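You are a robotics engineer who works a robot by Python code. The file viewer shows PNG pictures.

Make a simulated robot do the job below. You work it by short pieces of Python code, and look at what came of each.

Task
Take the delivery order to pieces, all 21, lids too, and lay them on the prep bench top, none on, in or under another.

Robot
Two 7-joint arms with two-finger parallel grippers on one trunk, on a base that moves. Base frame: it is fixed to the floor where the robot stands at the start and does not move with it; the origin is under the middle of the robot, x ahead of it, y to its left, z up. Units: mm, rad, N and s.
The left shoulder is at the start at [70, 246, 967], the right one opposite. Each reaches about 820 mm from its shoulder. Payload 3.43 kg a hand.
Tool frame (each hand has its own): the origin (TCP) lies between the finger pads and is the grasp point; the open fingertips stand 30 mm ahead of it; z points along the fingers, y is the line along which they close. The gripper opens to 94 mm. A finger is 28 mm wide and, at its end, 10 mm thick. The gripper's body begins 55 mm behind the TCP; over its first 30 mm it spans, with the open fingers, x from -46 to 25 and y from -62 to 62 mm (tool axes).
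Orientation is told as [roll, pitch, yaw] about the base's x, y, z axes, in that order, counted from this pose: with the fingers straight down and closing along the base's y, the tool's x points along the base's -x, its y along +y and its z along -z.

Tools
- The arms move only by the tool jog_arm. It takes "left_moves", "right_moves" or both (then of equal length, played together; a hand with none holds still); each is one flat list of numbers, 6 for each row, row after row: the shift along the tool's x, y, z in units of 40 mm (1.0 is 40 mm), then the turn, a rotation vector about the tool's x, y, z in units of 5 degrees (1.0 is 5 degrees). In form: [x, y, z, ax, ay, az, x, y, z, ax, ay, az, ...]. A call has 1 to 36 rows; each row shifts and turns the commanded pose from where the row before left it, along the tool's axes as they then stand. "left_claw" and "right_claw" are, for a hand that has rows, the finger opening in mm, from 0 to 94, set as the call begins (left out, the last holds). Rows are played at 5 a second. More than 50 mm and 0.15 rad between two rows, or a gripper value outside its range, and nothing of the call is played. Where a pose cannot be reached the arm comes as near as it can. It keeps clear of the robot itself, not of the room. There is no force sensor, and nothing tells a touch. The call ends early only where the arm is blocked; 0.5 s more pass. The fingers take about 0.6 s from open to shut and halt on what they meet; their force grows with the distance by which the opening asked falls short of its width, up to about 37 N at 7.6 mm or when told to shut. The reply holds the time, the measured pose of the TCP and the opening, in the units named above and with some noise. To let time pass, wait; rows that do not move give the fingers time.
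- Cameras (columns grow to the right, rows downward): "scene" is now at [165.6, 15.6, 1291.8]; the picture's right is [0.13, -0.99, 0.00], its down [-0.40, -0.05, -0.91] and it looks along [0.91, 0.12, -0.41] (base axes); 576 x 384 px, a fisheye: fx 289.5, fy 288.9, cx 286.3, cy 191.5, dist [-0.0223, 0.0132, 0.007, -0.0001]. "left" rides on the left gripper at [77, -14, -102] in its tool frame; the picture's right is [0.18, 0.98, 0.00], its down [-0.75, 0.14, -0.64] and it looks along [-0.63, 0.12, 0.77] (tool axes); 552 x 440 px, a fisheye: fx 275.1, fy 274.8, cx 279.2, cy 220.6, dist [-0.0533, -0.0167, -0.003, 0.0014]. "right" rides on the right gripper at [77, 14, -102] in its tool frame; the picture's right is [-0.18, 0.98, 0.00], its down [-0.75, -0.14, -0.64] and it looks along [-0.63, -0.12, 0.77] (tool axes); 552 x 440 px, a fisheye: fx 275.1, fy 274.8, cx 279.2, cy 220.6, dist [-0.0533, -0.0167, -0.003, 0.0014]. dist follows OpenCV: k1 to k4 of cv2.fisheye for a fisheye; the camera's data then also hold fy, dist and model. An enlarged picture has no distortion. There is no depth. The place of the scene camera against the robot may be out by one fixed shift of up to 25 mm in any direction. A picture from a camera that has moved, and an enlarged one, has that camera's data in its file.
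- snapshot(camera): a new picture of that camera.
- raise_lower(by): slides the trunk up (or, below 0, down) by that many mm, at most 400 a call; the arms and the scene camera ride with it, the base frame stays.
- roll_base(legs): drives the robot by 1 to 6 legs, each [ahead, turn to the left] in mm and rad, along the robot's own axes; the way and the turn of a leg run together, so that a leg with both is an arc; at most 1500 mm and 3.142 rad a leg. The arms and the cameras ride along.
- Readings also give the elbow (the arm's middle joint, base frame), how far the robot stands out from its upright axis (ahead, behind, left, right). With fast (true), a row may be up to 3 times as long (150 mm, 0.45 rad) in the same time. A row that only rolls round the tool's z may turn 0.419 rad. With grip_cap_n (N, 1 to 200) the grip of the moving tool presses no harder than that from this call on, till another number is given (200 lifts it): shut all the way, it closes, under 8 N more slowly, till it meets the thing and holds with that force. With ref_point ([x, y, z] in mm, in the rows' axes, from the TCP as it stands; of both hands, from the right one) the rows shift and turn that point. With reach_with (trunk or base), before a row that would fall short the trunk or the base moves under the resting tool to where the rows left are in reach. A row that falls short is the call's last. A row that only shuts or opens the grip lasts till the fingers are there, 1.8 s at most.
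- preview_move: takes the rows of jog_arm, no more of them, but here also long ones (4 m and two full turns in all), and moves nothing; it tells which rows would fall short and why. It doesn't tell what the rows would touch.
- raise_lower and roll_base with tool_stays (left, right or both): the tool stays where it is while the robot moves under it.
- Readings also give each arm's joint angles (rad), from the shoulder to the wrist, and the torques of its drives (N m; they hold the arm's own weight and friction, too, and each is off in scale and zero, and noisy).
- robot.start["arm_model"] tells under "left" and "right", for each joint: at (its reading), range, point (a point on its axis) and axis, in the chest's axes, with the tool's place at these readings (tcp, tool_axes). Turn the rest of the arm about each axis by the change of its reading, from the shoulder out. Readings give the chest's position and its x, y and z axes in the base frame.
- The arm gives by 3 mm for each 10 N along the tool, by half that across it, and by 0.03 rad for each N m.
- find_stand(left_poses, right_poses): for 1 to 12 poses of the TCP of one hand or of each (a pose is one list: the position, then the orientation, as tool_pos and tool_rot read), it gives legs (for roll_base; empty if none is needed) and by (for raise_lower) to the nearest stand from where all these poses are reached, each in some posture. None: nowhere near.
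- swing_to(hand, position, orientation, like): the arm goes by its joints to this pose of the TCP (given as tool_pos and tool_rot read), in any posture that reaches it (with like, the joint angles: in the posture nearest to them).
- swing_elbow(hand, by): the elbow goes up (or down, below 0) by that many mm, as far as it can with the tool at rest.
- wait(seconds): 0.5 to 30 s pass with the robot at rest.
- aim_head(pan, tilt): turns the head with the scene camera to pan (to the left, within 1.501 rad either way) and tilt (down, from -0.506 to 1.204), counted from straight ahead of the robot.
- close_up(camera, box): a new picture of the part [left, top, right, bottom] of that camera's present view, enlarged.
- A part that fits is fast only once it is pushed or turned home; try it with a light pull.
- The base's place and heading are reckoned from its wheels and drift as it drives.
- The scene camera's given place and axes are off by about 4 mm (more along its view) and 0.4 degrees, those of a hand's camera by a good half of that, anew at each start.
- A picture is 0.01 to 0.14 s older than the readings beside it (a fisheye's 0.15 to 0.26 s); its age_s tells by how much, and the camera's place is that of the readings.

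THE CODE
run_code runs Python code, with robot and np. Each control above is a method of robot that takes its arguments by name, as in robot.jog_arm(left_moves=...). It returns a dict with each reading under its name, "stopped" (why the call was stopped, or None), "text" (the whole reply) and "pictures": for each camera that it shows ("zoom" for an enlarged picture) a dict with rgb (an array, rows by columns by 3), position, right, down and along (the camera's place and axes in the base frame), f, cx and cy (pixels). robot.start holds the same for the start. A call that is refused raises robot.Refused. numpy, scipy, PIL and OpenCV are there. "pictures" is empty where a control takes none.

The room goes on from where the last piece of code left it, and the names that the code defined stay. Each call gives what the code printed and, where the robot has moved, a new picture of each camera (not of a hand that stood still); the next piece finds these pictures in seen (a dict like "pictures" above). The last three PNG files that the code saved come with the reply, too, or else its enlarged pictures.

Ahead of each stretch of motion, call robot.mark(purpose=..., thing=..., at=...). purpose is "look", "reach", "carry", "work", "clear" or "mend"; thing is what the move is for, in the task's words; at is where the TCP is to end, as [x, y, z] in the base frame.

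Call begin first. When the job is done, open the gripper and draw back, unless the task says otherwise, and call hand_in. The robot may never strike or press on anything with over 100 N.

Request:
begin()

```text
The code runs in /workdir/runs/start0.
time_s: 0.0
left_tool_pos: [559.1, 180.1, 1158.1]
left_tool_rot: [0.001, -0.003, 0.001]
left_finger_gap: 94.1
left_joint angles: [2.452, -0.038, 0.304, 0.424, 1.023, -2.763, 1.382]
left_joint torques: [16.17, 0.36, 0.23, -6.94, 0.02, 0.16, 0.02]
left_elbow: [276.7, 225.2, 1171.2]
right_tool_pos: [537.9, -202.8, 1120.8]
right_tool_rot: [0.0, 0.001, -0.001]
right_finger_gap: 93.9
right_joint angles: [2.704, 0.019, 0.192, 0.944, 0.682, -2.208, 0.929]
right_joint torques: [11.04, 0.65, 0.21, -9.89, -0.08, 0.04, 0.0]
right_elbow: [219.3, -245.3, 1214.6]
trunk travel left (down, up): [-547.0, 293.0]
robot x, y, heading: [1.1, 2.4, -0.003]
stands out: [610.0, 272.0, 309.0, 309.0]
chest position: [0.1, 0.5, 967.3]
chest axes: [[1.0, 0.0, -0.0002], [0.0, 1.0, 0.0], [0.0002, 0.0, 1.0]]
head pan, tilt: [0.134, 0.417]
at 0 s; pictures: scene, right, left
```

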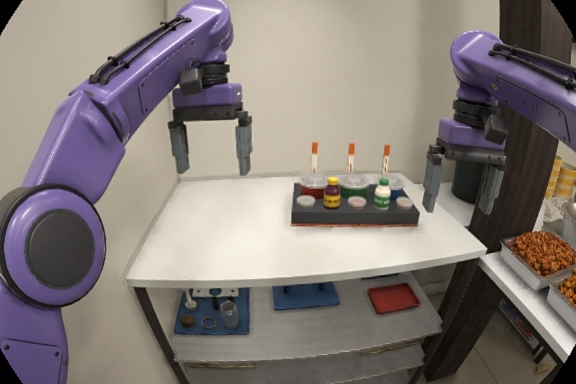

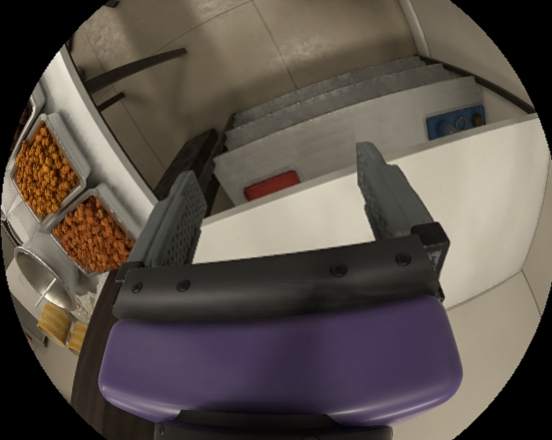

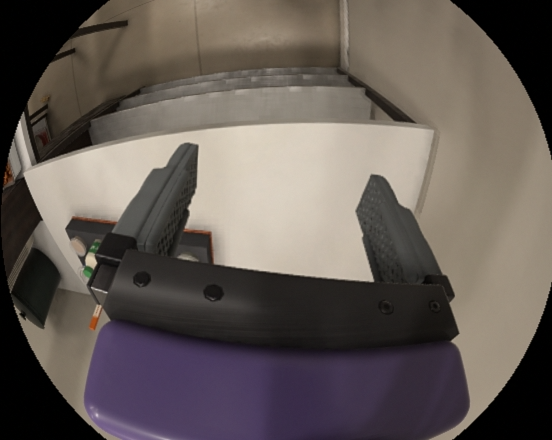

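```python
from PIL import Image
print(robot.start.keys())
print(robot.start["arm_model"])
r=robot.close_up(camera="scene",box=[280,130,430,240])
p=r["pictures"]["zoom"]
print({k:(v if k!='rgb' else v.shape) for k,v in p.items()})
print(r["text"])
Image.fromarray(p['rgb']).save('a.png')
for c,p in robot.start['pictures'].items(): print(c,{k:(v if k!='rgb' else v.shape) for k,v in p.items()})
```

```text
dict_keys(['stopped', 'text', 'time_s', 'left_tool_pos', 'left_tool_rot', 'left_finger_gap', 'left_joint angles', 'left_joint torques', 'left_elbow', 'right_tool_pos', 'right_tool_rot', 'right_finger_gap', 'right_joint angles', 'right_joint torques', 'right_elbow', 'trunk travel left (down, up)', 'robot x, y, heading', 'stands out', 'chest position', 'chest axes', 'head pan, tilt', 'pictures', 'arm_model'])
{'left': {'at': [2.45166, -0.03875, 0.30299, 0.42429, 1.02276, -2.76355, 1.38213], 'range': [[-1.15192, 2.96706], [-0.40143, 2.56563], [-2.56563, 2.56563], [0.03491, 2.51327], [-2.86234, 2.86234], [-2.86234, 2.86234], [-3.00197, 3.00197]], 'point': [[69.8, 177.1, 0.1], [69.8, 246.3, 0.1], [125.1, 242.9, 67.0], [275.6, 226.2, 205.0], [357.8, 216.9, 279.1], [557.8, 181.0, 381.2], [558.0, 181.0, 326.2]], 'axis': [[0.0, -1.0, 0.0], [-0.7714, 0.0, 0.6364], [-0.6359, 0.0387, -0.7708], [0.2537, 0.9537, -0.1614], [-0.8796, 0.158, -0.4488], [-0.8519, -0.1622, 0.498], [-0.0025, -0.0006, 1.0]], 'slides': [False, False, False, False, False, False, False], 'tcp': [558.3, 181.1, 191.2], 'tool_axes': [[-1.0, 0.0006, -0.0025], [0.0007, 1.0, 0.0006], [0.0025, 0.0006, -1.0]]}, 'right': {'at': [2.70317, 0.01868, 0.19181, 0.94352, 0.6819, -2.20819, 0.92852], 'range': [[-1.15192, 2.96706], [-0.40143, 2.56563], [-2.56563, 2.56563], [0.03491, 2.51327], [-2.86234, 2.86234], [-2.86234, 2.86234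], [-3.00197, 3.00197]], 'point': [[69.8, -177.1, 0.1], [69.8, -246.3, 0.1], [106.7, -247.9, 78.7], [219.1, -246.0, 249.9], [317.6, -234.4, 299.9], [538.2, -201.8, 344.6], [538.3, -201.8, 289.6]], 'axis': [[0.0, -1.0, 0.0], [0.9055, 0.0, -0.4244], [0.4244, -0.0187, 0.9053], [-0.1649, 0.9815, 0.0976], [0.9699, 0.1434, 0.1966], [0.6937, -0.5188, -0.4997], [0.0006, -0.0002, -1.0]], 'slides': [False, False, False, False, False, False, False], 'tcp': [538.3, -201.9, 154.6], 'tool_axes': [[-1.0, 0.0, -0.0006], [0.0, 1.0, -0.0002], [0.0006, -0.0002, -1.0]]}}
{'position': array([ 165.6,   15.6, 1291.8]), 'right': array([ 0.1344, -0.9909,  0.    ]), 'down': array([-0.4023, -0.0545, -0.9139]), 'along': array([ 0.9056,  0.1228, -0.406 ]), 'f': 998.8, 'cx': 21.8, 'cy': 313.5, 'age_s': 0.182, 'rgb': (576, 576, 3)}
3.45 times; it has an f, cx and cy of its own
scene {'position': array([ 165.6,   15.6, 1291.8]), 'right': array([ 0.1344, -0.9909,  0.    ]), 'down': array([-0.4023, -0.0545, -0.9139]), 'along': array([ 0.9056,  0.1228, -0.406 ]), 'f': 289.5, 'cx': 286.3, 'cy': 191.5, 'fy': 288.9, 'dist': array([-0.0223,  0.0132,  0.007 , -0.0001]), 'model': 'fisheye', 'age_s': 0.182, 'rgb': (384, 576, 3)}
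right {'position': array([ 461.9, -188.4, 1223.9]), 'right': array([ 0.1839,  0.9829, -0.0014]), 'down': array([ 0.7533, -0.1399,  0.6426]), 'along': array([ 0.6314, -0.1192, -0.7662]), 'f': 275.1, 'cx': 279.2, 'cy': 220.6, 'fy': 274.8, 'dist': array([-0.0533, -0.0167, -0.003 ,  0.0014]), 'model': 'fisheye', 'age_s': 0.175, 'rgb': (440, 552, 3)}
left {'position': array([ 482. ,  167.1, 1259.9]), 'right': array([-1.849e-01,  9.827e-01,  8.000e-04]), 'down': array([0.7522, 0.141 , 0.6437]), 'along': array([ 0.6326,  0.1196, -0.7653]), 'f': 275.1, 'cx': 279.2, 'cy': 220.6, 'fy': 274.8, 'dist': array([-0.0533, -0.0167, -0.003 ,  0.0014]), 'model': 'fisheye', 'age_s': 0.236, 'rgb': (440, 552, 3)}
at 0 s; pictures: a.png
```

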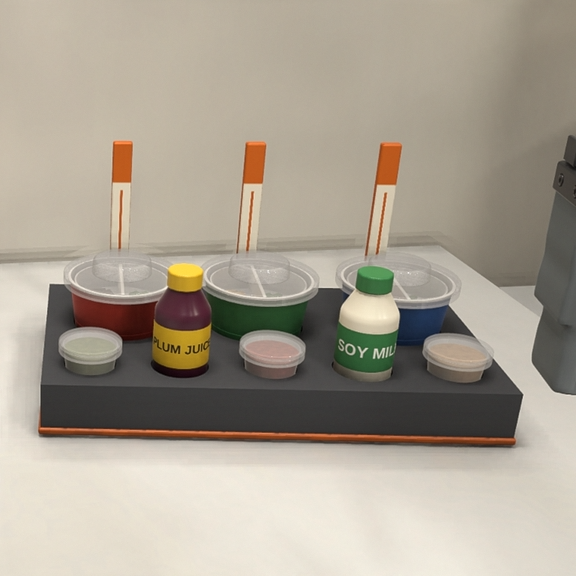

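```python
def zoom(cam,box,name):
    r=robot.close_up(camera=cam,box=box); p=r["pictures"]["zoom"]
    Image.fromarray(p['rgb']).save(name); return p
Z0={}
Z0['a']=zoom("scene",[288,165,348,225],'a.png')
Z0['b']=zoom("scene",[325,165,385,225],'b.png')
Z0['c']=zoom("scene",[365,165,425,225],'c.png')
```

```text
at 0 s; pictures: a.png, b.png, c.png
```

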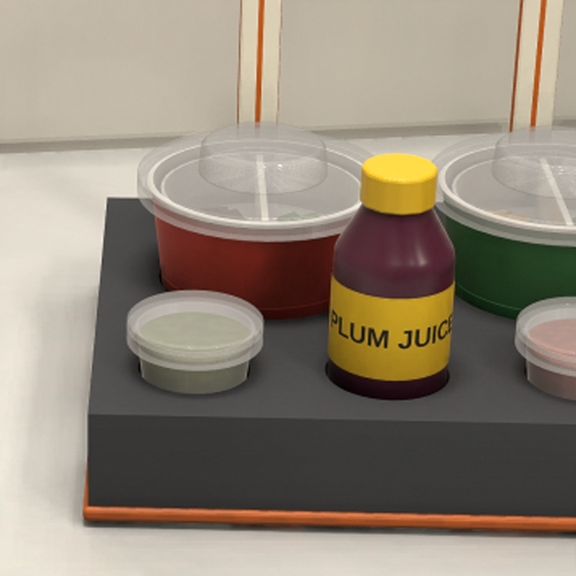

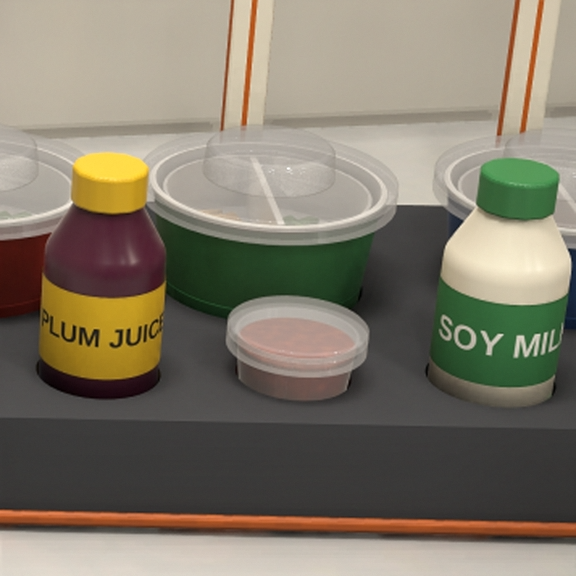

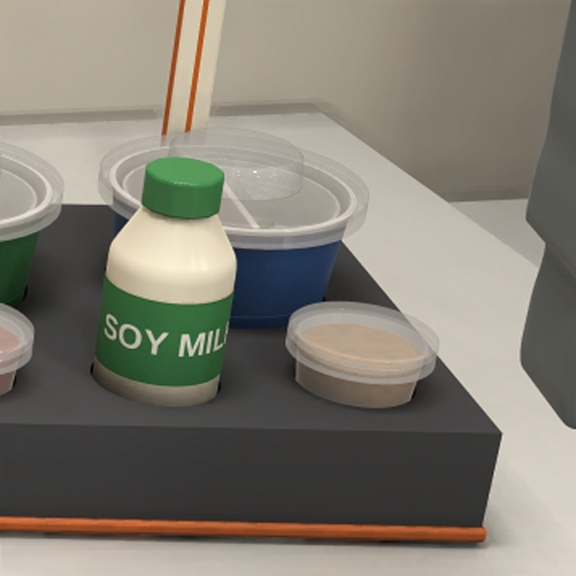

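```python
import cv2
from scipy.spatial.transform import Rotation as Rot
from scipy.optimize import least_squares
np.set_printoptions(precision=1,suppress=True,linewidth=150)
def ray(p,u,v):
    x=(u-p['cx'])/p['f']; y=(v-p['cy'])/p.get('fy',p['f'])
    if p.get('model')=='fisheye':
        td=np.hypot(x,y); k=p['dist']; t=td
        for _ in range(20):
            t=td/(1+k[0]*t**2+k[1]*t**4+k[2]*t**6+k[3]*t**8)
        s=np.sin(t)/max(td,1e-9); d=np.array([x*s,y*s,np.cos(t)])
    else: d=np.array([x,y,1.])
    d=d[0]*np.array(p['right'])+d[1]*np.array(p['down'])+d[2]*np.array(p['along'])
    return np.array(p['position'],float),d/np.linalg.norm(d)
def proj(p,P):
    P=np.atleast_2d(np.array(P,float))-p['position']
    x=P@p['right'];y=P@p['down'];z=P@p['along']
    if p.get('model')=='fisheye':
        r=np.hypot(x,y);t=np.arctan2(r,z);k=p['dist']
        td=t*(1+k[0]*t**2+k[1]*t**4+k[2]*t**6+k[3]*t**8);s=td/np.maximum(r,1e-9)
        x,y=x*s,y*s
    else: x,y=x/z,y/z
    return np.stack([x*p['f']+p['cx'],y*p.get('fy',p['f'])+p['cy']],1)
def onz(p,u,v,z):
    o,d=ray(p,u,v); return o+d*(z-o[2])/d[2]
def onx(p,u,v,x):
    o,d=ray(p,u,v); return o+d*(x-o[0])/d[0]
def tri(*obs):
    A=np.zeros((3,3));b=np.zeros(3);R=[]
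    for p,u,v in obs:
        o,d=ray(p,u,v);M=np.eye(3)-np.outer(d,d);A+=M;b+=M@o;R.append((o,M))
    X=np.linalg.solve(A,b); return X,[round(float(np.linalg.norm(M@(X-o))),1) for o,M in R]
S0=robot.start['pictures']
Z0['l1']=zoom("left",[40,190,240,390],'a.png')
Z0['l2']=zoom("left",[390,90,480,180],'b.png')
Z0['s2']=zoom("scene",[100,150,300,350],'c.png')
print(tri((S0['scene'],127,279),(S0['left'],436,128)))
print(tri((S0['scene'],486,250),(S0['left'],25,172)))
```

```text
(array([555. , 444. , 873.4]), [3.0, 3.0])
(array([ 783.6, -473.5,  855.8]), [9.9, 9.9])
at 0 s; pictures: a.png, b.png, c.png
```

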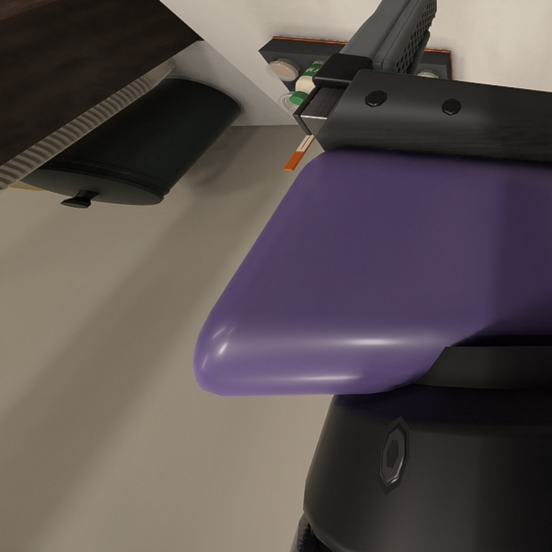

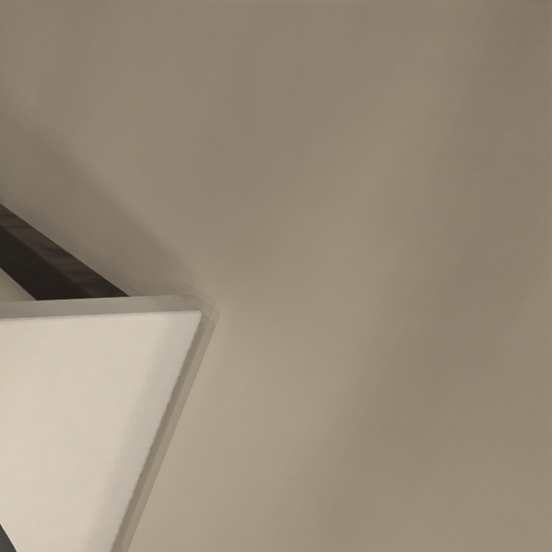

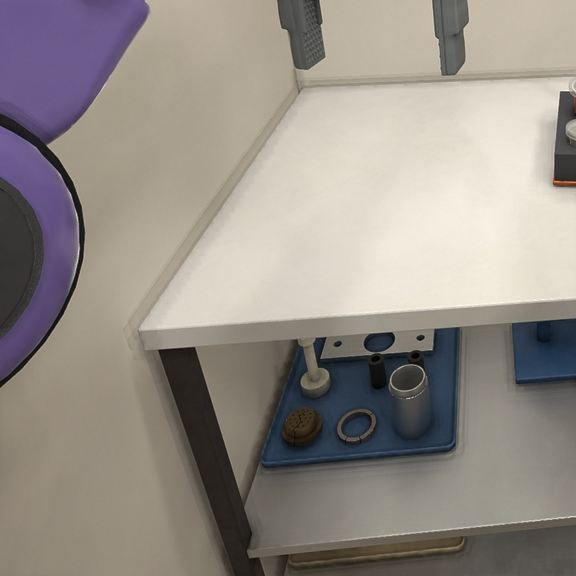

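```python
print(tri((Z0['s2'],139,329),(Z0['l2'],202,311)))
Z0['l3']=zoom("left",[50,200,130,280],'a.png')
Z0['l4']=zoom("left",[170,210,240,280],'b.png')
Z0['s3']=zoom("scene",[410,130,510,230],'c.png')
```

```text
(array([561.2, 449.6, 867.4]), [0.2, 0.2])
at 0 s; pictures: a.png, b.png, c.png
```

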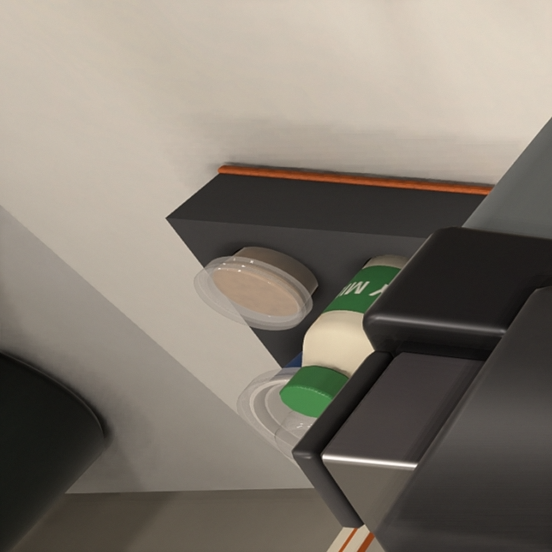

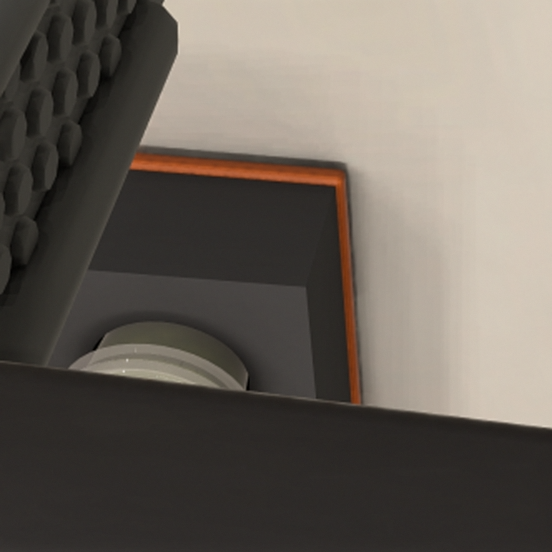

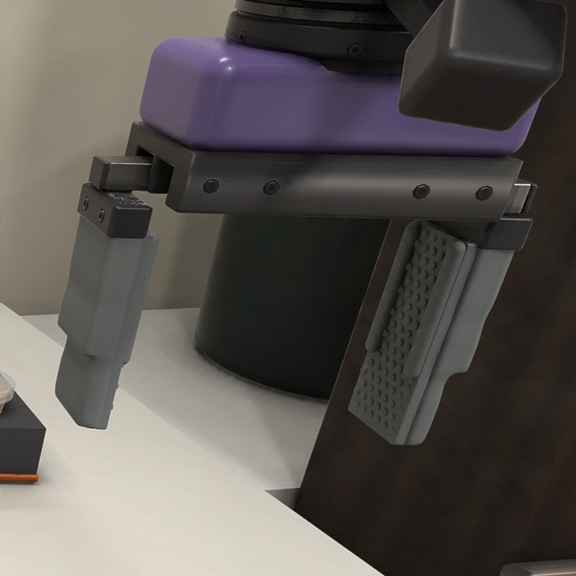

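```python
Z0['s4']=zoom("scene",[160,100,260,200],'a.png')
Z0['s5']=zoom("scene",[400,160,520,280],'b.png')
Z0['l5']=zoom("left",[5,140,75,210],'c.png')
```

```text
at 0 s; pictures: a.png, b.png, c.png
```

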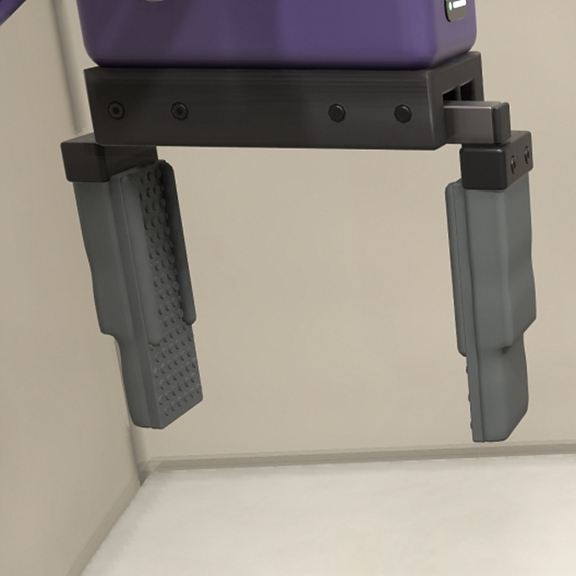

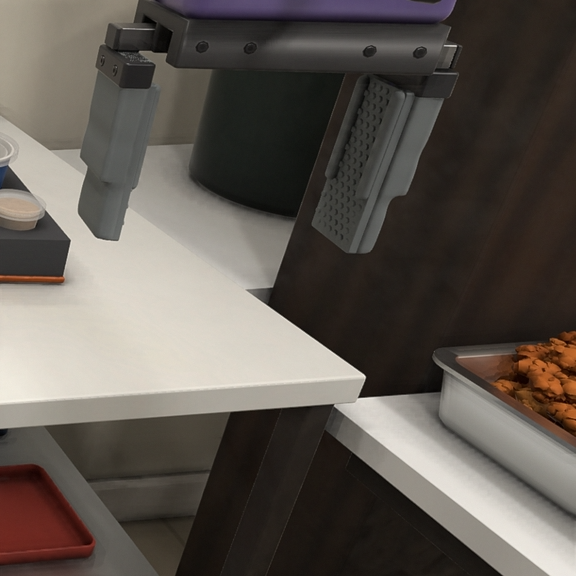

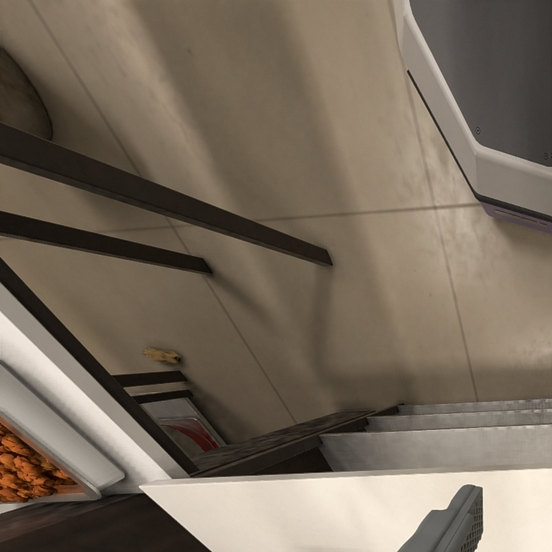

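```python
for s in (1,-1):
    for dx in (-14,-11,11,14):
        print(s,dx,proj(Z0['s4'],[559.1+dx,180.1+47*s,1128.1]),proj(Z0['s3'],[537.9+dx,-202.8+47*s,1090.8]))
print('bench FR',tri((Z0['s5'],365,376),(Z0['l5'],139,486)))
print('carrier top FR',tri((Z0['c'],502,433),(Z0['l3'],166,218)))
print('carrier bot FR',tri((Z0['c'],485,535),(Z0['l3'],220,170)))
print('carrier top FL',tri((Z0['a'],89,414),(Z0['l4'],306,287)))
print('carrier bot FL',tri((Z0['a'],87,513),(Z0['l4'],340,177)))
print('soy cap',tri((Z0['c'],185,171),(Z0['l3'],306,401)))
```

```text
1 -14 [[179.8 473.2]] [[113.5 476.5]]
1 -11 [[184.4 469.5]] [[110.4 472.3]]
1 11 [[216.5 443.7]] [[ 89.2 443.2]]
1 14 [[220.6 440.4]] [[ 86.4 439.5]]
-1 -14 [[484.1 489.4]] [[393.4 495. ]]
-1 -11 [[486.9 485.5]] [[388.2 490.5]]
-1 11 [[506.4 458.4]] [[352.4 459.7]]
-1 14 [[508.9 454.8]] [[347.8 455.7]]
bench FR (array([ 781.7, -474.2,  862.8]), [8.9, 8.9])
carrier top FR (array([ 896. , -276. ,  911.8]), [7.4, 7.4])
carrier bot FR (array([ 896.7, -278.5,  869.2]), [7.0, 7.0])
carrier top FL (array([859.5,  97.9, 916.8]), [4.5, 4.5])
carrier bot FL (array([859. ,  98.5, 875.1]), [4.5, 4.5])
soy cap (array([ 920.3, -158. ,  998.7]), [6.5, 6.5])
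at 0 s; pictures: none, as the robot has not moved
```

```python
def adj(p,sh,rv=(0,0,0)):
    q=dict(p);R=Rot.from_rotvec(rv).as_matrix()
    q['position']=np.array(p['position'])+sh
    for k in('right','down','along'):q[k]=R@np.array(p[k])
    return q
known=[('s4',162,428,[559.1-13,227.1,1128.1]),('s4',202,400,[559.1+13,227.1,1128.1]),('s4',473,441,[559.1-13,133.1,1128.1]),
('s3',106,430,[537.9-13,-155.8,1090.8]),('s3',392,445,[537.9-13,-249.8,1090.8]),('s3',348,408,[537.9+13,-249.8,1090.8])]
pairs=[(('s2',139,329),('l2',202,311)),(('s5',365,376),('l5',139,486)),(('c',502,433),('l3',166,218)),(('c',485,535),('l3',220,170)),(('a',89,414),('l4',306,287)),(('a',87,513),('l4',340,177))]
def res(x,show=False):
    out=[]
    for n,u,v,P in known:
        o,d=ray(adj(Z0[n],x[:3],x[3:6]),u,v);w=np.array(P)-o;out+=list(w-d*(w@d))
    for a,b in pairs:
        X,e=tri((adj(Z0[a[0]],x[:3],x[3:6]),a[1],a[2]),(adj(Z0[b[0]],np.zeros(3),x[6:9]),b[1],b[2]))
        o,d=ray(adj(Z0[a[0]],x[:3],x[3:6]),a[1],a[2]);w=X-o;out+=list(w-d*(w@d))
        if show:print(X,e)
    out+=list(x[3:6]/0.005)+list(x[6:9]/0.003)+list(x[:3]/20)
    return np.array(out)
f=least_squares(res,np.zeros(9));print(f.x[:3],f.x[3:]*1000);print(res(f.x,True))
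```

```text
[ -3.3  -6.2 -15.2] [11.  -0.6  0.1 -1.4  0.7 -2.3]
[565.7 458.9 849.5] [1.9, 1.9]
[ 782.  -480.7  849.8] [0.2, 0.2]
[ 902.9 -284.8  896.6] [0.5, 0.5]
[ 903.2 -286.9  853.5] [0.8, 0.8]
[880.5  95.5 893.2] [0.4, 0.4]
[878.5  96.3 850.8] [0.6, 0.6]
[ 0.5 -0.9 -0.2  0.3 -0.7 -0.1 -0.1  0.8  0.3 -0.2 -0.5  0.1  0.2  0.4 -0.1 -0.4  0.1 -1.  -0.7  1.5  1.   0.1 -0.1  0.2  0.1 -0.2  0.5  0.2 -0.4
  0.7 -0.2  0.3 -0.2 -0.2  0.4 -0.3  2.2 -0.1  0.  -0.5  0.2 -0.8 -0.2 -0.3 -0.8]
at 0 s; pictures: none, as the robot has not moved
```

```python
SH=f.x[:3].copy();RV=f.x[3:6].copy()
ZA={k:adj(v,SH,RV) for k,v in Z0.items() if k[0]!='l'}
print('BL',onz(ZA['s2'],300,89,850),onz(ZA['s4'],143,478,850))
print('BR',onz(ZA['c'],322,112,850))
print('carrier BL',onz(ZA['a'],107,198,894))
print('carrier right edge',onz(ZA['c'],345,245,895),onz(ZA['c'],502,433,895))
print('carrier back',onz(ZA['c'],60,206,895))
# holes at foam top
for n,k,l,r,fr in [('cupG','a',(138,368),(250,368),(195,394)),('plum','a',(327,370),(450,372),(388,399)),('cupP','b',(237,375),(352,377),(293,401)),('soy','c',(92,372),(222,380),(160,405)),('cupT','c',(295,378),(420,385),(362,407))]:
    a,b,c=[onz(ZA[k],*q,895) for q in(l,r,fr)];print(n,a,b,c,(a+b)/2,np.linalg.norm(a-b))
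print(onz(ZA['a'],160,280,895),onz(ZA['a'],265,319,895))
print(onz(ZA['b'],362,290,895),onz(ZA['b'],265,322,895))
```

```text
BL [1162.5  601.8  850. ] [1154.2  598.4  850. ]
BR [1382.7 -340.7  850. ]
carrier BL [1096.2  112.   894. ]
carrier right edge [1078.  -272.3  895. ] [ 904.9 -285.4  895. ]
carrier back [1110.4 -154.3  895. ]
cupG [918.4  80.2 895. ] [923.4  36.3 895. ] [898.7  56.2 895. ] [920.9  58.2 895. ] 44.11799729572316
plum [925.    6.2 895. ] [928.7 -41.6 895. ] [902.9 -17.3 895. ] [926.9 -17.7 895. ] 47.92322754936552
cupP [928.6 -70.7 895. ] [ 931.9 -114.8  895. ] [908.8 -90.3 895. ] [930.2 -92.8 895. ] 44.21441306502359
soy [ 938.7 -144.1  895. ] [ 937.3 -192.7  895. ] [ 913.3 -165.4  895. ] [ 938.  -168.4  895. ] 48.58899262132434
cupT [ 942.3 -220.8  895. ] [ 941.5 -266.7  895. ] [ 920.3 -240.1  895. ] [ 941.9 -243.8  895. ] 45.880459533490956
[1003.3   78.9  895. ] [969.1  32.4 895. ]
[1015.  -128.3  895. ] [978.5 -85.3 895. ]
at 0 s; pictures: none, as the robot has not moved
```

```python
Z0['l6']=zoom("left",[150,0,420,130],'a.png')
Z0['r1']=zoom("right",[130,0,460,160],'b.png')
Z0['r2']=zoom("right",[0,20,230,250],'c.png')
L=S0['left']
print(onz(L,341,2,0),onz(L,341,60,0))
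R_=S0['right']
print(onz(R_,400,3,0),onz(R_,418,50,0))
print(onz(R_,186,51,0),onz(R_,122,95,0))
```

```text
[241.3 398.5   0. ] [542.  462.6   0. ]
[308.2 393.5  -0. ] [563.4 451.9   0. ]
[ 426.7 -605.     0. ] [  513.3 -1005.4     0. ]
at 0 s; pictures: a.png, b.png, c.png
```

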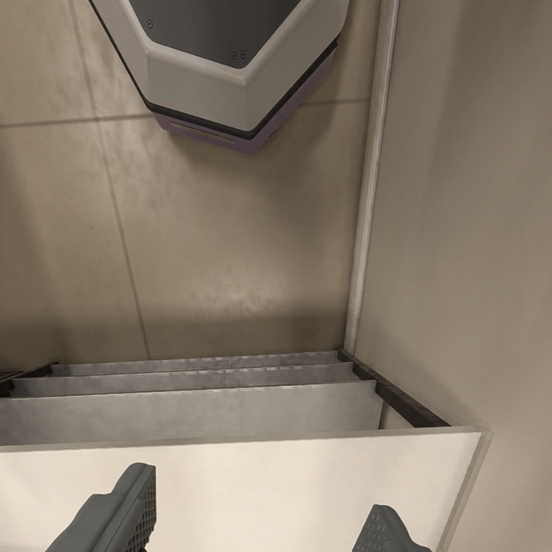

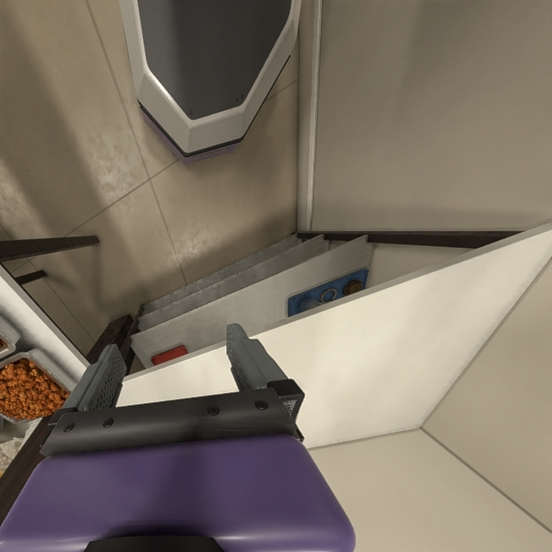

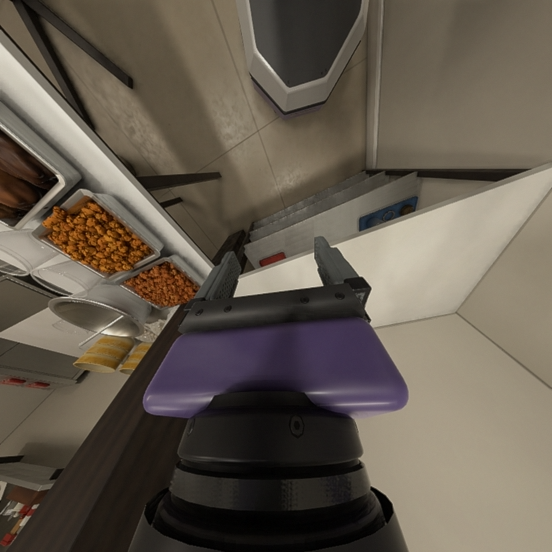

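```python
print('base FL bottom',tri((Z0['l6'],250,153),(Z0['r1'],232,153)))
print('base FR bottom',tri((Z0['l6'],163,129),(Z0['r1'],186,165)))
print('base FL top',tri((Z0['l6'],246,82),(Z0['r1'],243,112)))
print('base FR top',tri((Z0['l6'],148,55),(Z0['r1'],191,127)))
for a,b in [((338,351),(297,235)),((352,363),(324,235)),((375,381),(368,236)),((481,433),(560,226))]:
    print('shelf',tri((Z0['l6'],*a),(Z0['r1'],*b)))
O=np.array([674.,-11.]);TH=0.226
def buv(P):
    d=np.array(P[:2])-O;return np.array([d[0]*np.cos(TH)+d[1]*np.sin(TH),-d[0]*np.sin(TH)+d[1]*np.cos(TH)])
def bxy(u,v): return O+np.array([u*np.cos(TH)-v*np.sin(TH),u*np.sin(TH)+v*np.cos(TH)])
Z0['s6']=zoom("scene",[160,250,460,384],'a.png')
Z0['s7']=zoom("scene",[290,130,410,200],'b.png')
```

```text
base FL bottom (array([249.7, 102.7,  21.9]), [8.5, 8.5])
base FR bottom (array([252.9, -98.5,  41.7]), [5.5, 5.5])
base FL top (array([202.4,  91. , 209.9]), [6.7, 6.7])
base FR top (array([207.9, -84.5, 226.6]), [3.1, 3.1])
shelf (array([594.6, 449.3,  17.8]), [7.5, 7.5])
shelf (array([592.2, 444.5, 243.2]), [5.1, 5.1])
shelf (array([591.2, 444.2, 468.5]), [4.8, 4.8])
shelf (array([579.7, 495.8, 803.6]), [4.6, 4.6])
at 0 s; pictures: a.png, b.png
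```

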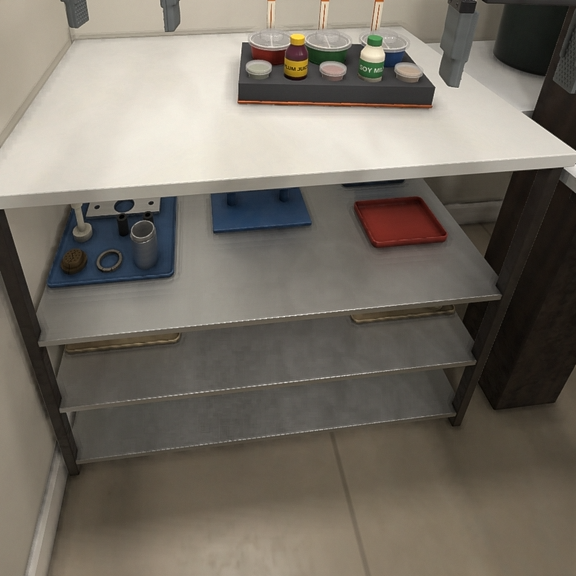

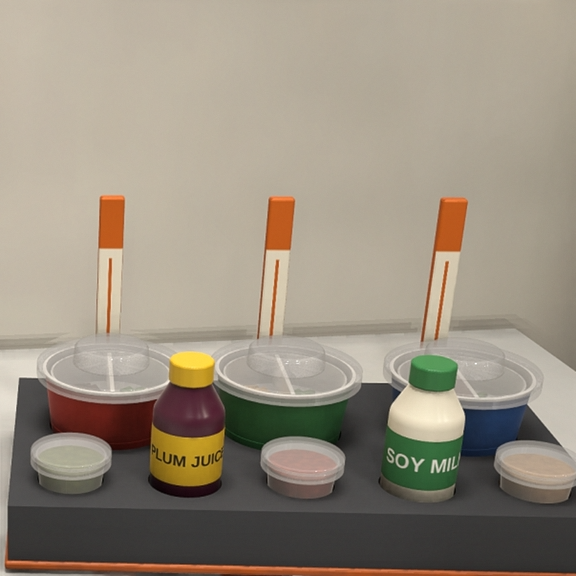

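```python
A=lambda p:adj(p,SH,RV)
for q in [(495,409),(556,402),(479,386),(456,428),(75,476)]:
    P=onz(A(Z0['s6']),*q,0);print(q,P,buv(P))
for q in [(330,407),(440,393),(576,530)]:
    for z in(780,820):
        P=onz(A(Z0['s5']),*q,z);print(q,P,buv(P))
# object heights
for n,k,u,v,x in [('plumtop','a',398,168,927),('plum cap bottom front','a',398,215,914),('soytop','c',185,171,938),('cupG lid top','a',195,320,921),('cupG lid skirt front','a',195,374,894),('cupP top','b',298,326,930),
   ('red knob top','a',263,148,1015),('red rim','a',258,185,1015),('green knob top','b',270,150,1024)]:
    print(n,onx(A(Z0[k]),u,v,x))
for u,v in [(112,197),(281,198),(454,199),(100,197),(125,197)]: print(onx(A(Z0['s7']),u,v,1090))
for n,k,a,b,z in [('red lid','a',(137,182),(380,182),943),('green lid','b',(140,182),(399,186),943),('blue lid','c',(98,180),(369,196),943),
 ('red knob','a',(201,152),(327,152),958),('green knob','b',(205,152),(337,154),958),('blue knob','c',(170,152),(304,156),958),
 ('cupG lid','a',(126,322),(264,322),915),('cupP lid','b',(227,326),(370,328),915),('cupT lid','c',(286,328),(439,340),915),
 ('plum cap','a',(361,168),(437,168),995),('soy cap','c',(146,171),(224,172),995)]:
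    a=onz(A(Z0[k]),*a,z);b=onz(A(Z0[k]),*b,z);print(n,(a+b)/2,np.linalg.norm(a-b))
```

```text
(495, 409) [ 842.7 -576.3    0. ] [  37.8 -588.7]
(556, 402) [ 879.7 -741.     0. ] [  36.9 -757.6]
(479, 386) [ 892.6 -556.9    0. ] [  90.7 -581. ]
(456, 428) [ 787.8 -462.     0. ] [   9.8 -465. ]
(75, 476) [578.4 445.3   0. ] [  9.1 466.1]
(330, 407) [ 831.7 -502.4  780. ] [  43.5 -514.2]
(330, 407) [ 777.8 -461.2  820. ] [   0.2 -462. ]
(440, 393) [ 864.4 -611.4  780. ] [  51.  -627.8]
(440, 393) [ 807.8 -561.4  820. ] [   7.1 -566.4]
(576, 530) [ 705.4 -598.5  780. ] [-101.  -579.6]
(576, 530) [ 661.7 -549.5  820. ] [-132.7 -522. ]
plumtop [927.  -16.7 980.4]
plum cap bottom front [914.  -17.3 966.6]
soytop [ 938.  -168.1  980.4]
cupG lid top [921.   58.2 915.9]
cupG lid skirt front [894.   56.1 906. ]
cupP top [930.  -92.2 916.7]
red knob top [1015.    36.9  953. ]
red rim [1015.    38.5  936.1]
green knob top [1024.   -86.   953.2]
[1090.    42.3 1043.6]
[1090.   -79.7 1045.7]
[1090.  -200.2 1047.8]
[1090.    51.2 1043.4]
[1090.    32.8 1043.9]
red lid [1001.1   38.   943. ] 101.33735842589593
green lid [1011.1  -85.5  943. ] 106.02782264389785
blue lid [1018.7 -206.   943. ] 106.16378545864117
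red knob [997.1  35.9 958. ] 51.958057844751146
green knob [1007.8  -84.7  958. ] 53.47534462744075
blue knob [1018.4 -205.8  958. ] 52.86143029219454
cupG lid [921.   58.2 915. ] 53.849055609657235
cupP lid [932.6 -92.7 915. ] 54.632178540306285
cupT lid [ 942.5 -242.5  915. ] 54.92562400295358
plum cap [889.3 -15.8 995. ] 27.08509839403411
soy cap [ 899.4 -159.2  995. ] 27.050494547572956
at 0 s; pictures: none, as the robot has not moved
```

```python
def sim(legs,x0=(1.1,2.4,-0.003),n=20):
    x,y,h=x0;out=[]
    for d,t in legs:
        for i in range(n):
            x+=d/n*np.cos(h+t/n/2);y+=d/n*np.sin(h+t/n/2);h+=t/n;out.append((x,y,h))
    return np.array(out)
tgt=np.array([*bxy(-290,-75),0.08]);print(tgt)
for d1 in (0,60,120,200):
    g=least_squares(lambda p:(sim([[d1,p[0]],[p[1],p[2]]])[-1]-tgt)*[1,1,500],[-0.7,300,0.8])
    legs=[[d1,g.x[0]],[g.x[1],g.x[2]]];T=sim(legs)
    print(d1,np.round(g.x,3).tolist())
    for nm,pt in [('rh',(560,-290)),('rsh',(70,-309)),('rear',(-272,110)),('lsh',(70,309))]:
        uv=np.array([buv([x+pt[0]*np.cos(h)-pt[1]*np.sin(h),y+pt[0]*np.sin(h)+pt[1]*np.cos(h)]) for x,y,h in T])
        print('  ',nm,uv[:,1].min().round(),uv[:,1].max().round(), uv[::4].round().tolist() if nm=='rh' else '')
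```

```text
[ 408.2 -149.1    0.1]
0 [-0.789, 448.402, 0.872]
   rh -546.0 -264.0 [[-190.0, -264.0], [-263.0, -332.0], [-346.0, -387.0], [-436.0, -428.0], [-532.0, -455.0], [-566.0, -481.0], [-402.0, -528.0], [-232.0, -546.0], [-62.0, -534.0], [104.0, -493.0]]
   rsh -391.0 -58.0 
   rear 73.0 453.0 
   lsh 217.0 443.0 
60 [-0.778, 387.737, 0.861]
   rh -558.0 -265.0 [[-187.0, -265.0], [-247.0, -335.0], [-318.0, -396.0], [-398.0, -445.0], [-484.0, -481.0], [-513.0, -512.0], [-358.0, -548.0], [-199.0, -557.0], [-40.0, -539.0], [113.0, -494.0]]
   rsh -391.0 -94.0 
   rear 73.0 419.0 
   lsh 213.0 443.0 
120 [-0.767, 327.073, 0.85]
   rh -571.0 -265.0 [[-183.0, -265.0], [-232.0, -339.0], [-291.0, -405.0], [-359.0, -461.0], [-435.0, -505.0], [-460.0, -542.0], [-314.0, -568.0], [-165.0, -568.0], [-18.0, -544.0], [123.0, -495.0]]
   rsh -391.0 -130.0 
   rear 73.0 392.0 
   lsh 203.0 442.0 
200 [-0.752, 246.187, 0.835]
   rh -593.0 -266.0 [[-179.0, -266.0], [-211.0, -344.0], [-254.0, -416.0], [-307.0, -482.0], [-370.0, -538.0], [-389.0, -581.0], [-254.0, -593.0], [-119.0, -583.0], [12.0, -551.0], [136.0, -497.0]]
   rsh -391.0 -155.0 
   rear 73.0 369.0 
   lsh 166.0 441.0
at 0 s; pictures: none, as the robot has not moved
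```

```python
robot.mark(purpose="reach",thing="delivery order",at=[938,-168,1270])
r=robot.raise_lower(by=150);print(r['stopped'])
r=robot.roll_base(legs=[[60,-0.778],[387.7,0.861]]);print(r['stopped'])
r=robot.aim_head(pan=0.1,tilt=0.85)
print(r['text']);LAST=r
```

```text
None
None
time_s: 8.8
left_tool_pos: [939.1, 81.3, 1307.7]
left_tool_rot: [-0.002, -0.001, 0.088]
left_finger_gap: 94.1
left_joint angles: [2.457, -0.037, 0.3, 0.436, 1.009, -2.745, 1.367]
left_joint torques: [16.71, 0.06, 0.37, -7.05, 0.1, 0.19, 0.04]
left_elbow: [654.4, 101.0, 1323.2]
right_tool_pos: [952.6, -301.2, 1270.6]
right_tool_rot: [0.002, -0.002, 0.088]
right_finger_gap: 93.9
right_joint angles: [2.704, 0.019, 0.192, 0.944, 0.681, -2.208, 0.929]
right_joint torques: [11.11, 0.56, 0.22, -9.93, -0.11, 0.02, 0.01]
right_elbow: [639.9, -376.0, 1365.7]
trunk travel left (down, up): [-697.0, 143.0]
robot x, y, heading: [397.6, -148.3, 0.09]
stands out: [611.0, 272.0, 309.0, 309.0]
chest position: [398.7, -148.1, 1117.6]
chest axes: [[0.9962, 0.0875, -0.0001], [-0.0875, 0.9962, 0.0], [0.0001, 0.0, 1.0]]
head pan, tilt: [0.098, 0.848]
at 9 s; pictures: scene, right, left
```

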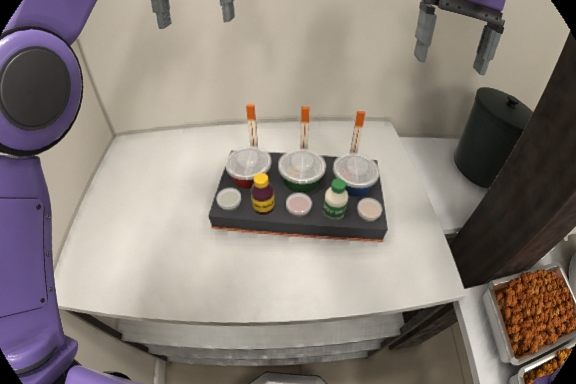

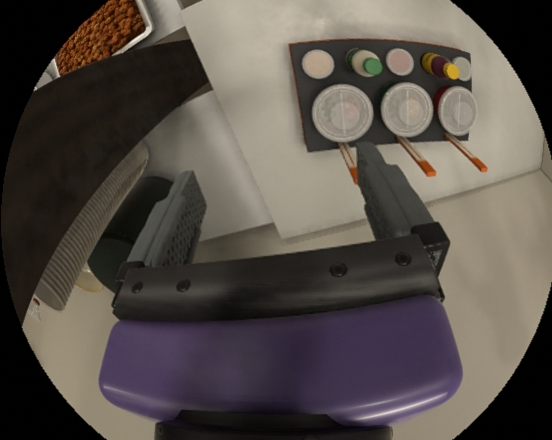

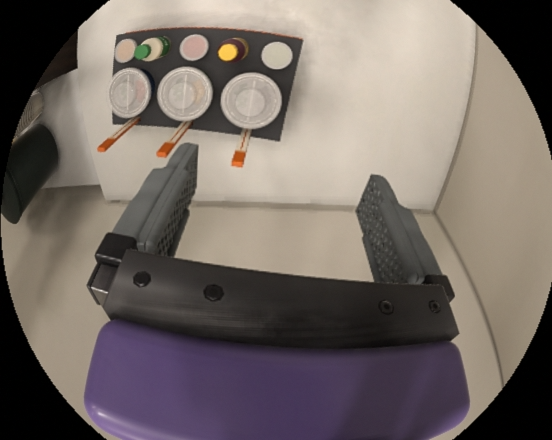

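```python
S1=dict(seen)
Z1={}
Z1['s']=zoom("scene",[200,80,400,280],'a.png')
Z1['l']=zoom("left",[100,0,310,170],'b.png')
Z1['r']=zoom("right",[280,20,490,190],'c.png')
```

```text
at 9 s; pictures: a.png, b.png, c.png
```

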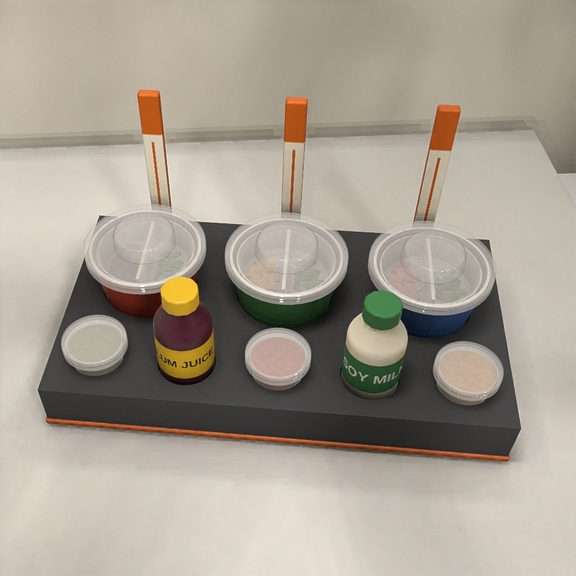

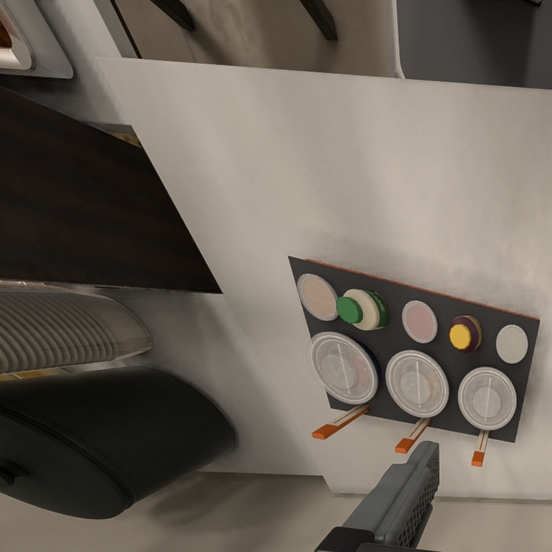

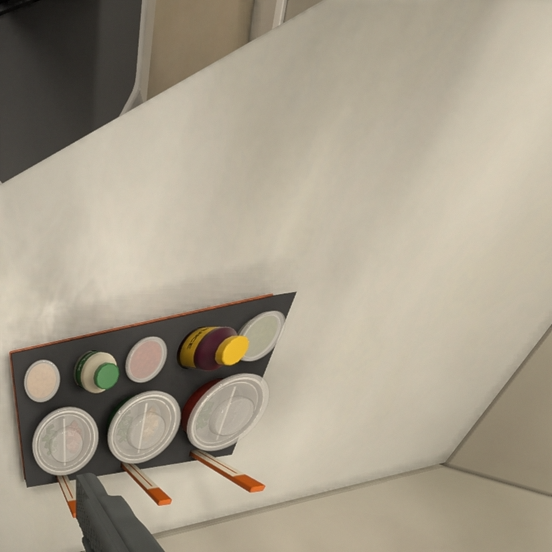

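```python
def zoomat(cam,P,half,name=None,view=None):
    v=view or robot.snapshot(camera=cam)['pictures'][cam]
    if cam=='scene' and 'ADJ' in globals(): v=ADJ(v)
    u,w=proj(v,P)[0];H,W=v['rgb'].shape[:2]
    box=[int(max(0,u-half)),int(max(0,w-half)),int(min(W,u+half)),int(min(H,w+half))]
    p=robot.close_up(camera=cam,box=box)['pictures']['zoom']
    if name:Image.fromarray(p['rgb']).save(name)
    return p
Z1['l1']=zoom("left",[205,25,310,130],'a.png')
Z1['l2']=zoom("left",[100,20,215,130],'b.png')
Z1['r1']=zoom("right",[285,35,395,150],'c.png')
```

```text
at 9 s; pictures: a.png, b.png, c.png
```

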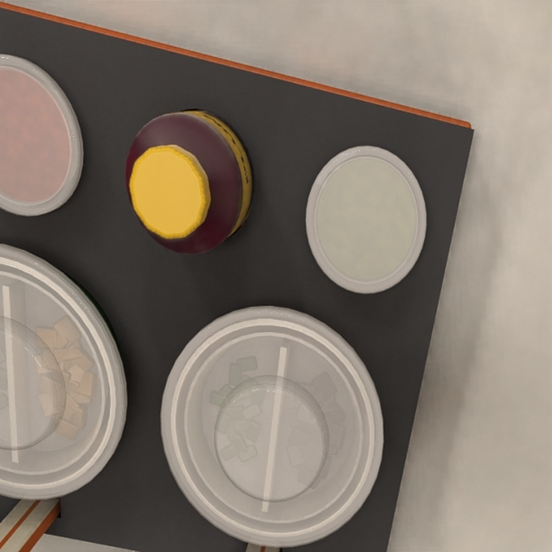

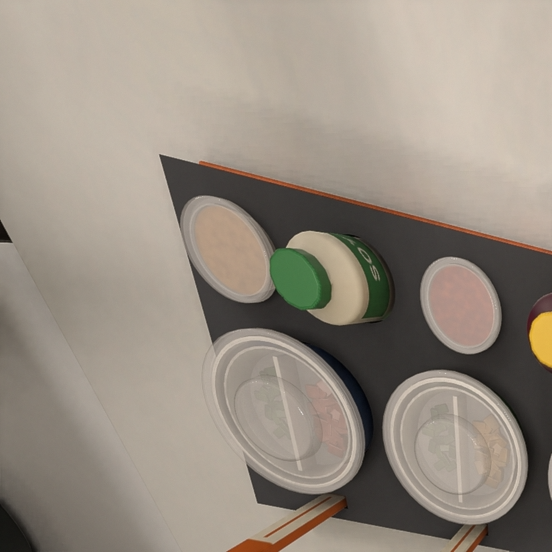

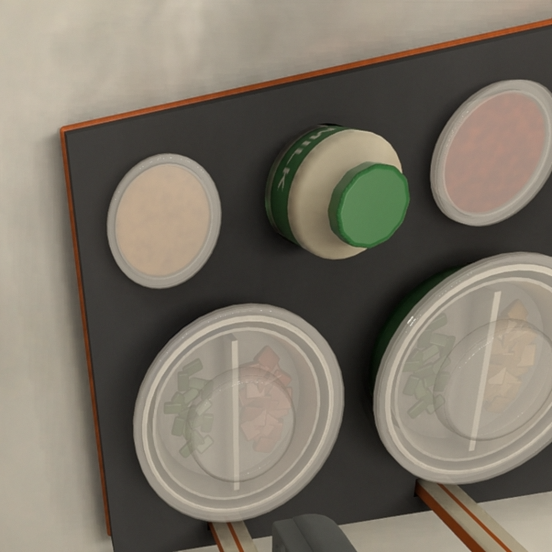

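```python
Z1['r2']=zoom("right",[380,40,490,175],'a.png')
Z1['s1']=zoom("scene",[205,135,315,245],'b.png')
Z1['s2']=zoom("scene",[285,140,395,250],'c.png')
```

```text
at 9 s; pictures: a.png, b.png, c.png
```

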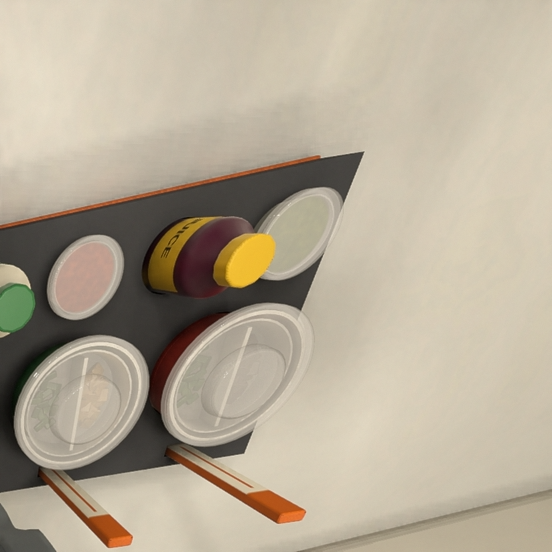

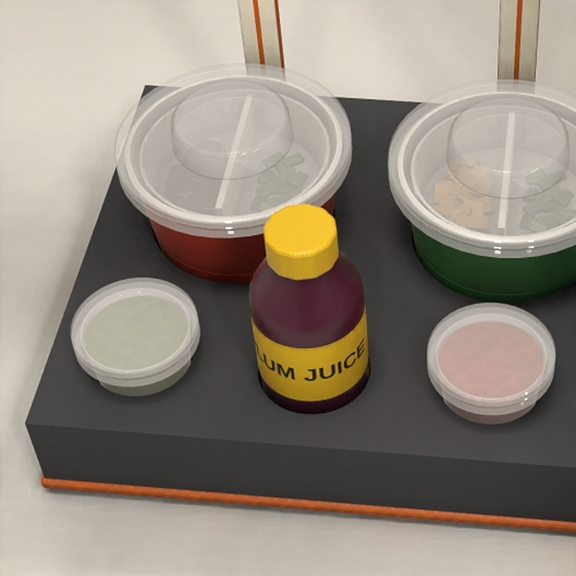

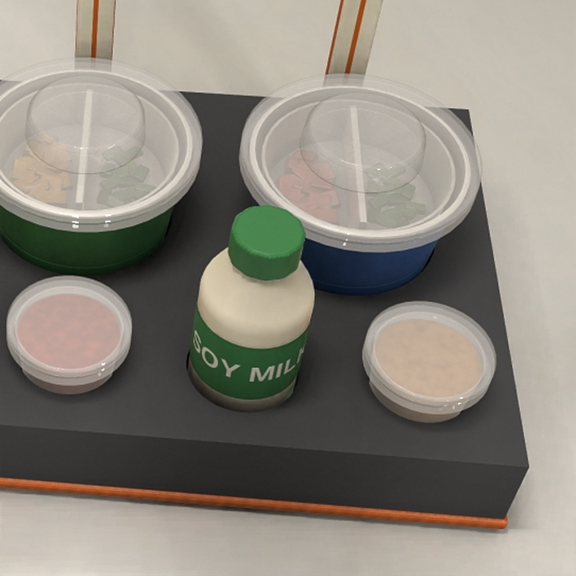

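```python
Z1['S']=S1['scene'];Z1['L']=S1['left'];Z1['R']=S1['right']
OBS={'FL':[('l1',473,129),('r2',364,152),('s1',26,423)],
'FR':[('l2',160,155),('r1',66,132),('s2',529,464)],
'BL':[('l',516,443),('r2',243,453),('s1',146,86)],
'BR':[('l2',257,503),('r',28,487),('s2',470,109)],
'oFR':[('l2',201,163),('r1',62,129),('s2',505,523)],
'oFL':[('l1',470,124),('r2',320,157),('s1',44,482)],
'plum':[('l1',168,192),('r2',251,259),('s1',301,231)],
'soy':[('l2',295,280),('r1',374,206),('s2',268,232)],
'cupG':[('l1',366,220),('r2',300,233),('s1',135,326)],
'cupP':[('l2',460,305),('r1',495,152),('s1',491,354)],
'cupT':[('l2',228,249),('r1',164,221),('s2',429,354)],
'redf':[('l1',283,348),('r2',250,328),('s1',219,207)],'redb':[('l1',265,512),('r2',217,428),('s1',250,96)],
'grf':[('l2',455,396),('r1',498,292),('s2',79,202)],'grb':[('l2',461,502),('r1',471,451),('s2',89,90)],
'blf':[('l2',274,356),('r1',235,341),('s2',363,221)],'blb':[('l2',301,471),('r1',237,490),('s2',352,106)],
'ch1':[('l',477,464),('r2',291,517),('s',149,92)],'ch2':[('l',401,451),('r2',120,542),('s',297,99)],'ch3':[('l',319,436),('s',450,107)],
'bFR':[('l',95,58),('S',465,295)],'bBR':[('l',331,493),('s',535,130)],'bBL':[('L',433,210),('S',115,136),('r',444,464)]}
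def cams(x):
    C={}
    for k,p in Z1.items():
        c=k[0].lower();i='slr'.index(c);C[k]=adj(p,x[6*i:6*i+3],x[6*i+3:6*i+6])
    return C
def res(x,show=False):
    C=cams(x);out=[]
    for n,ob in OBS.items():
        X,e=tri(*[(C[k],u,v) for k,u,v in ob])
        for k,u,v in ob:
            o,d=ray(C[k],u,v);w=X-o;out+=list((w-d*(w@d))/(2 if n in('bFR','bBR','bBL') else .5))
        if show:print(n,X,e);PTS[n]=X
    out+=list((x[:3]-SH)/8)+list(x[3:6]/.007)
    for i in(1,2):out+=list(x[6*i:6*i+3]/2)+list(x[6*i+3:6*i+6]/.005)
    return np.array(out)
PTS={}
f=least_squares(res,np.zeros(18));X1=f.x;print(f.x.reshape(3,6)*[1,1,1,1000,1000,1000]);_=res(f.x,True)
```

```text
[[ -5.4  -5.7 -17.1   9.5  -1.6  -1.1]
 [  1.4  -0.8  -3.    0.8  -1.7  -0.4]
 [ -1.2   0.7   3.1   0.9   2.7   3.9]]
FL [863.8 104.6 890.5] [0.2, 0.4, 0.2]
FR [ 893.5 -277.3  892. ] [0.8, 1.0, 0.8]
BL [1082.4  124.1  887.5] [0.9, 0.7, 0.9]
BR [1108.8 -259.   893.9] [0.7, 1.1, 1.2]
oFR [ 892.9 -278.4  849. ] [0.3, 0.1, 0.2]
oFL [862.5 106.  848.7] [0.4, 0.7, 0.7]
plum [912.1  -8.3 976.9] [0.3, 0.3, 0.2]
soy [ 924.5 -159.   977.2] [0.5, 0.3, 0.4]
cupG [905.8  67.3 911.8] [0.3, 0.3, 0.1]
cupP [917.7 -84.  910.4] [0.2, 0.8, 0.9]
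cupT [ 929.4 -234.2  910.6] [0.4, 0.4, 0.2]
redf [960.7  43.3 933.3] [0.2, 0.1, 0.3]
redb [1036.2   50.1  932.8] [0.7, 1.3, 1.0]
grf [970.  -79.4 933.3] [0.2, 0.2, 0.1]
grb [1045.2  -73.2  932.5] [0.5, 0.2, 0.6]
blf [ 979.2 -202.1  934.2] [0.3, 0.3, 0.4]
blb [1054.8 -195.9  933. ] [0.5, 0.1, 0.5]
ch1 [1070.8   52.  1041.5] [0.3, 0.7, 0.4]
ch2 [1080.3  -70.9 1041.9] [0.3, 0.7, 0.4]
ch3 [1088.9 -193.4 1042.2] [0.6, 0.6]
bFR [ 777.3 -477.2  842.1] [0.2, 0.2]
bBR [1384.5 -335.4  843.2] [1.6, 1.6]
bBL [1164.9  623.9  838. ] [2.3, 2.6, 1.4]
at 9 s; pictures: none, as the robot has not moved
```

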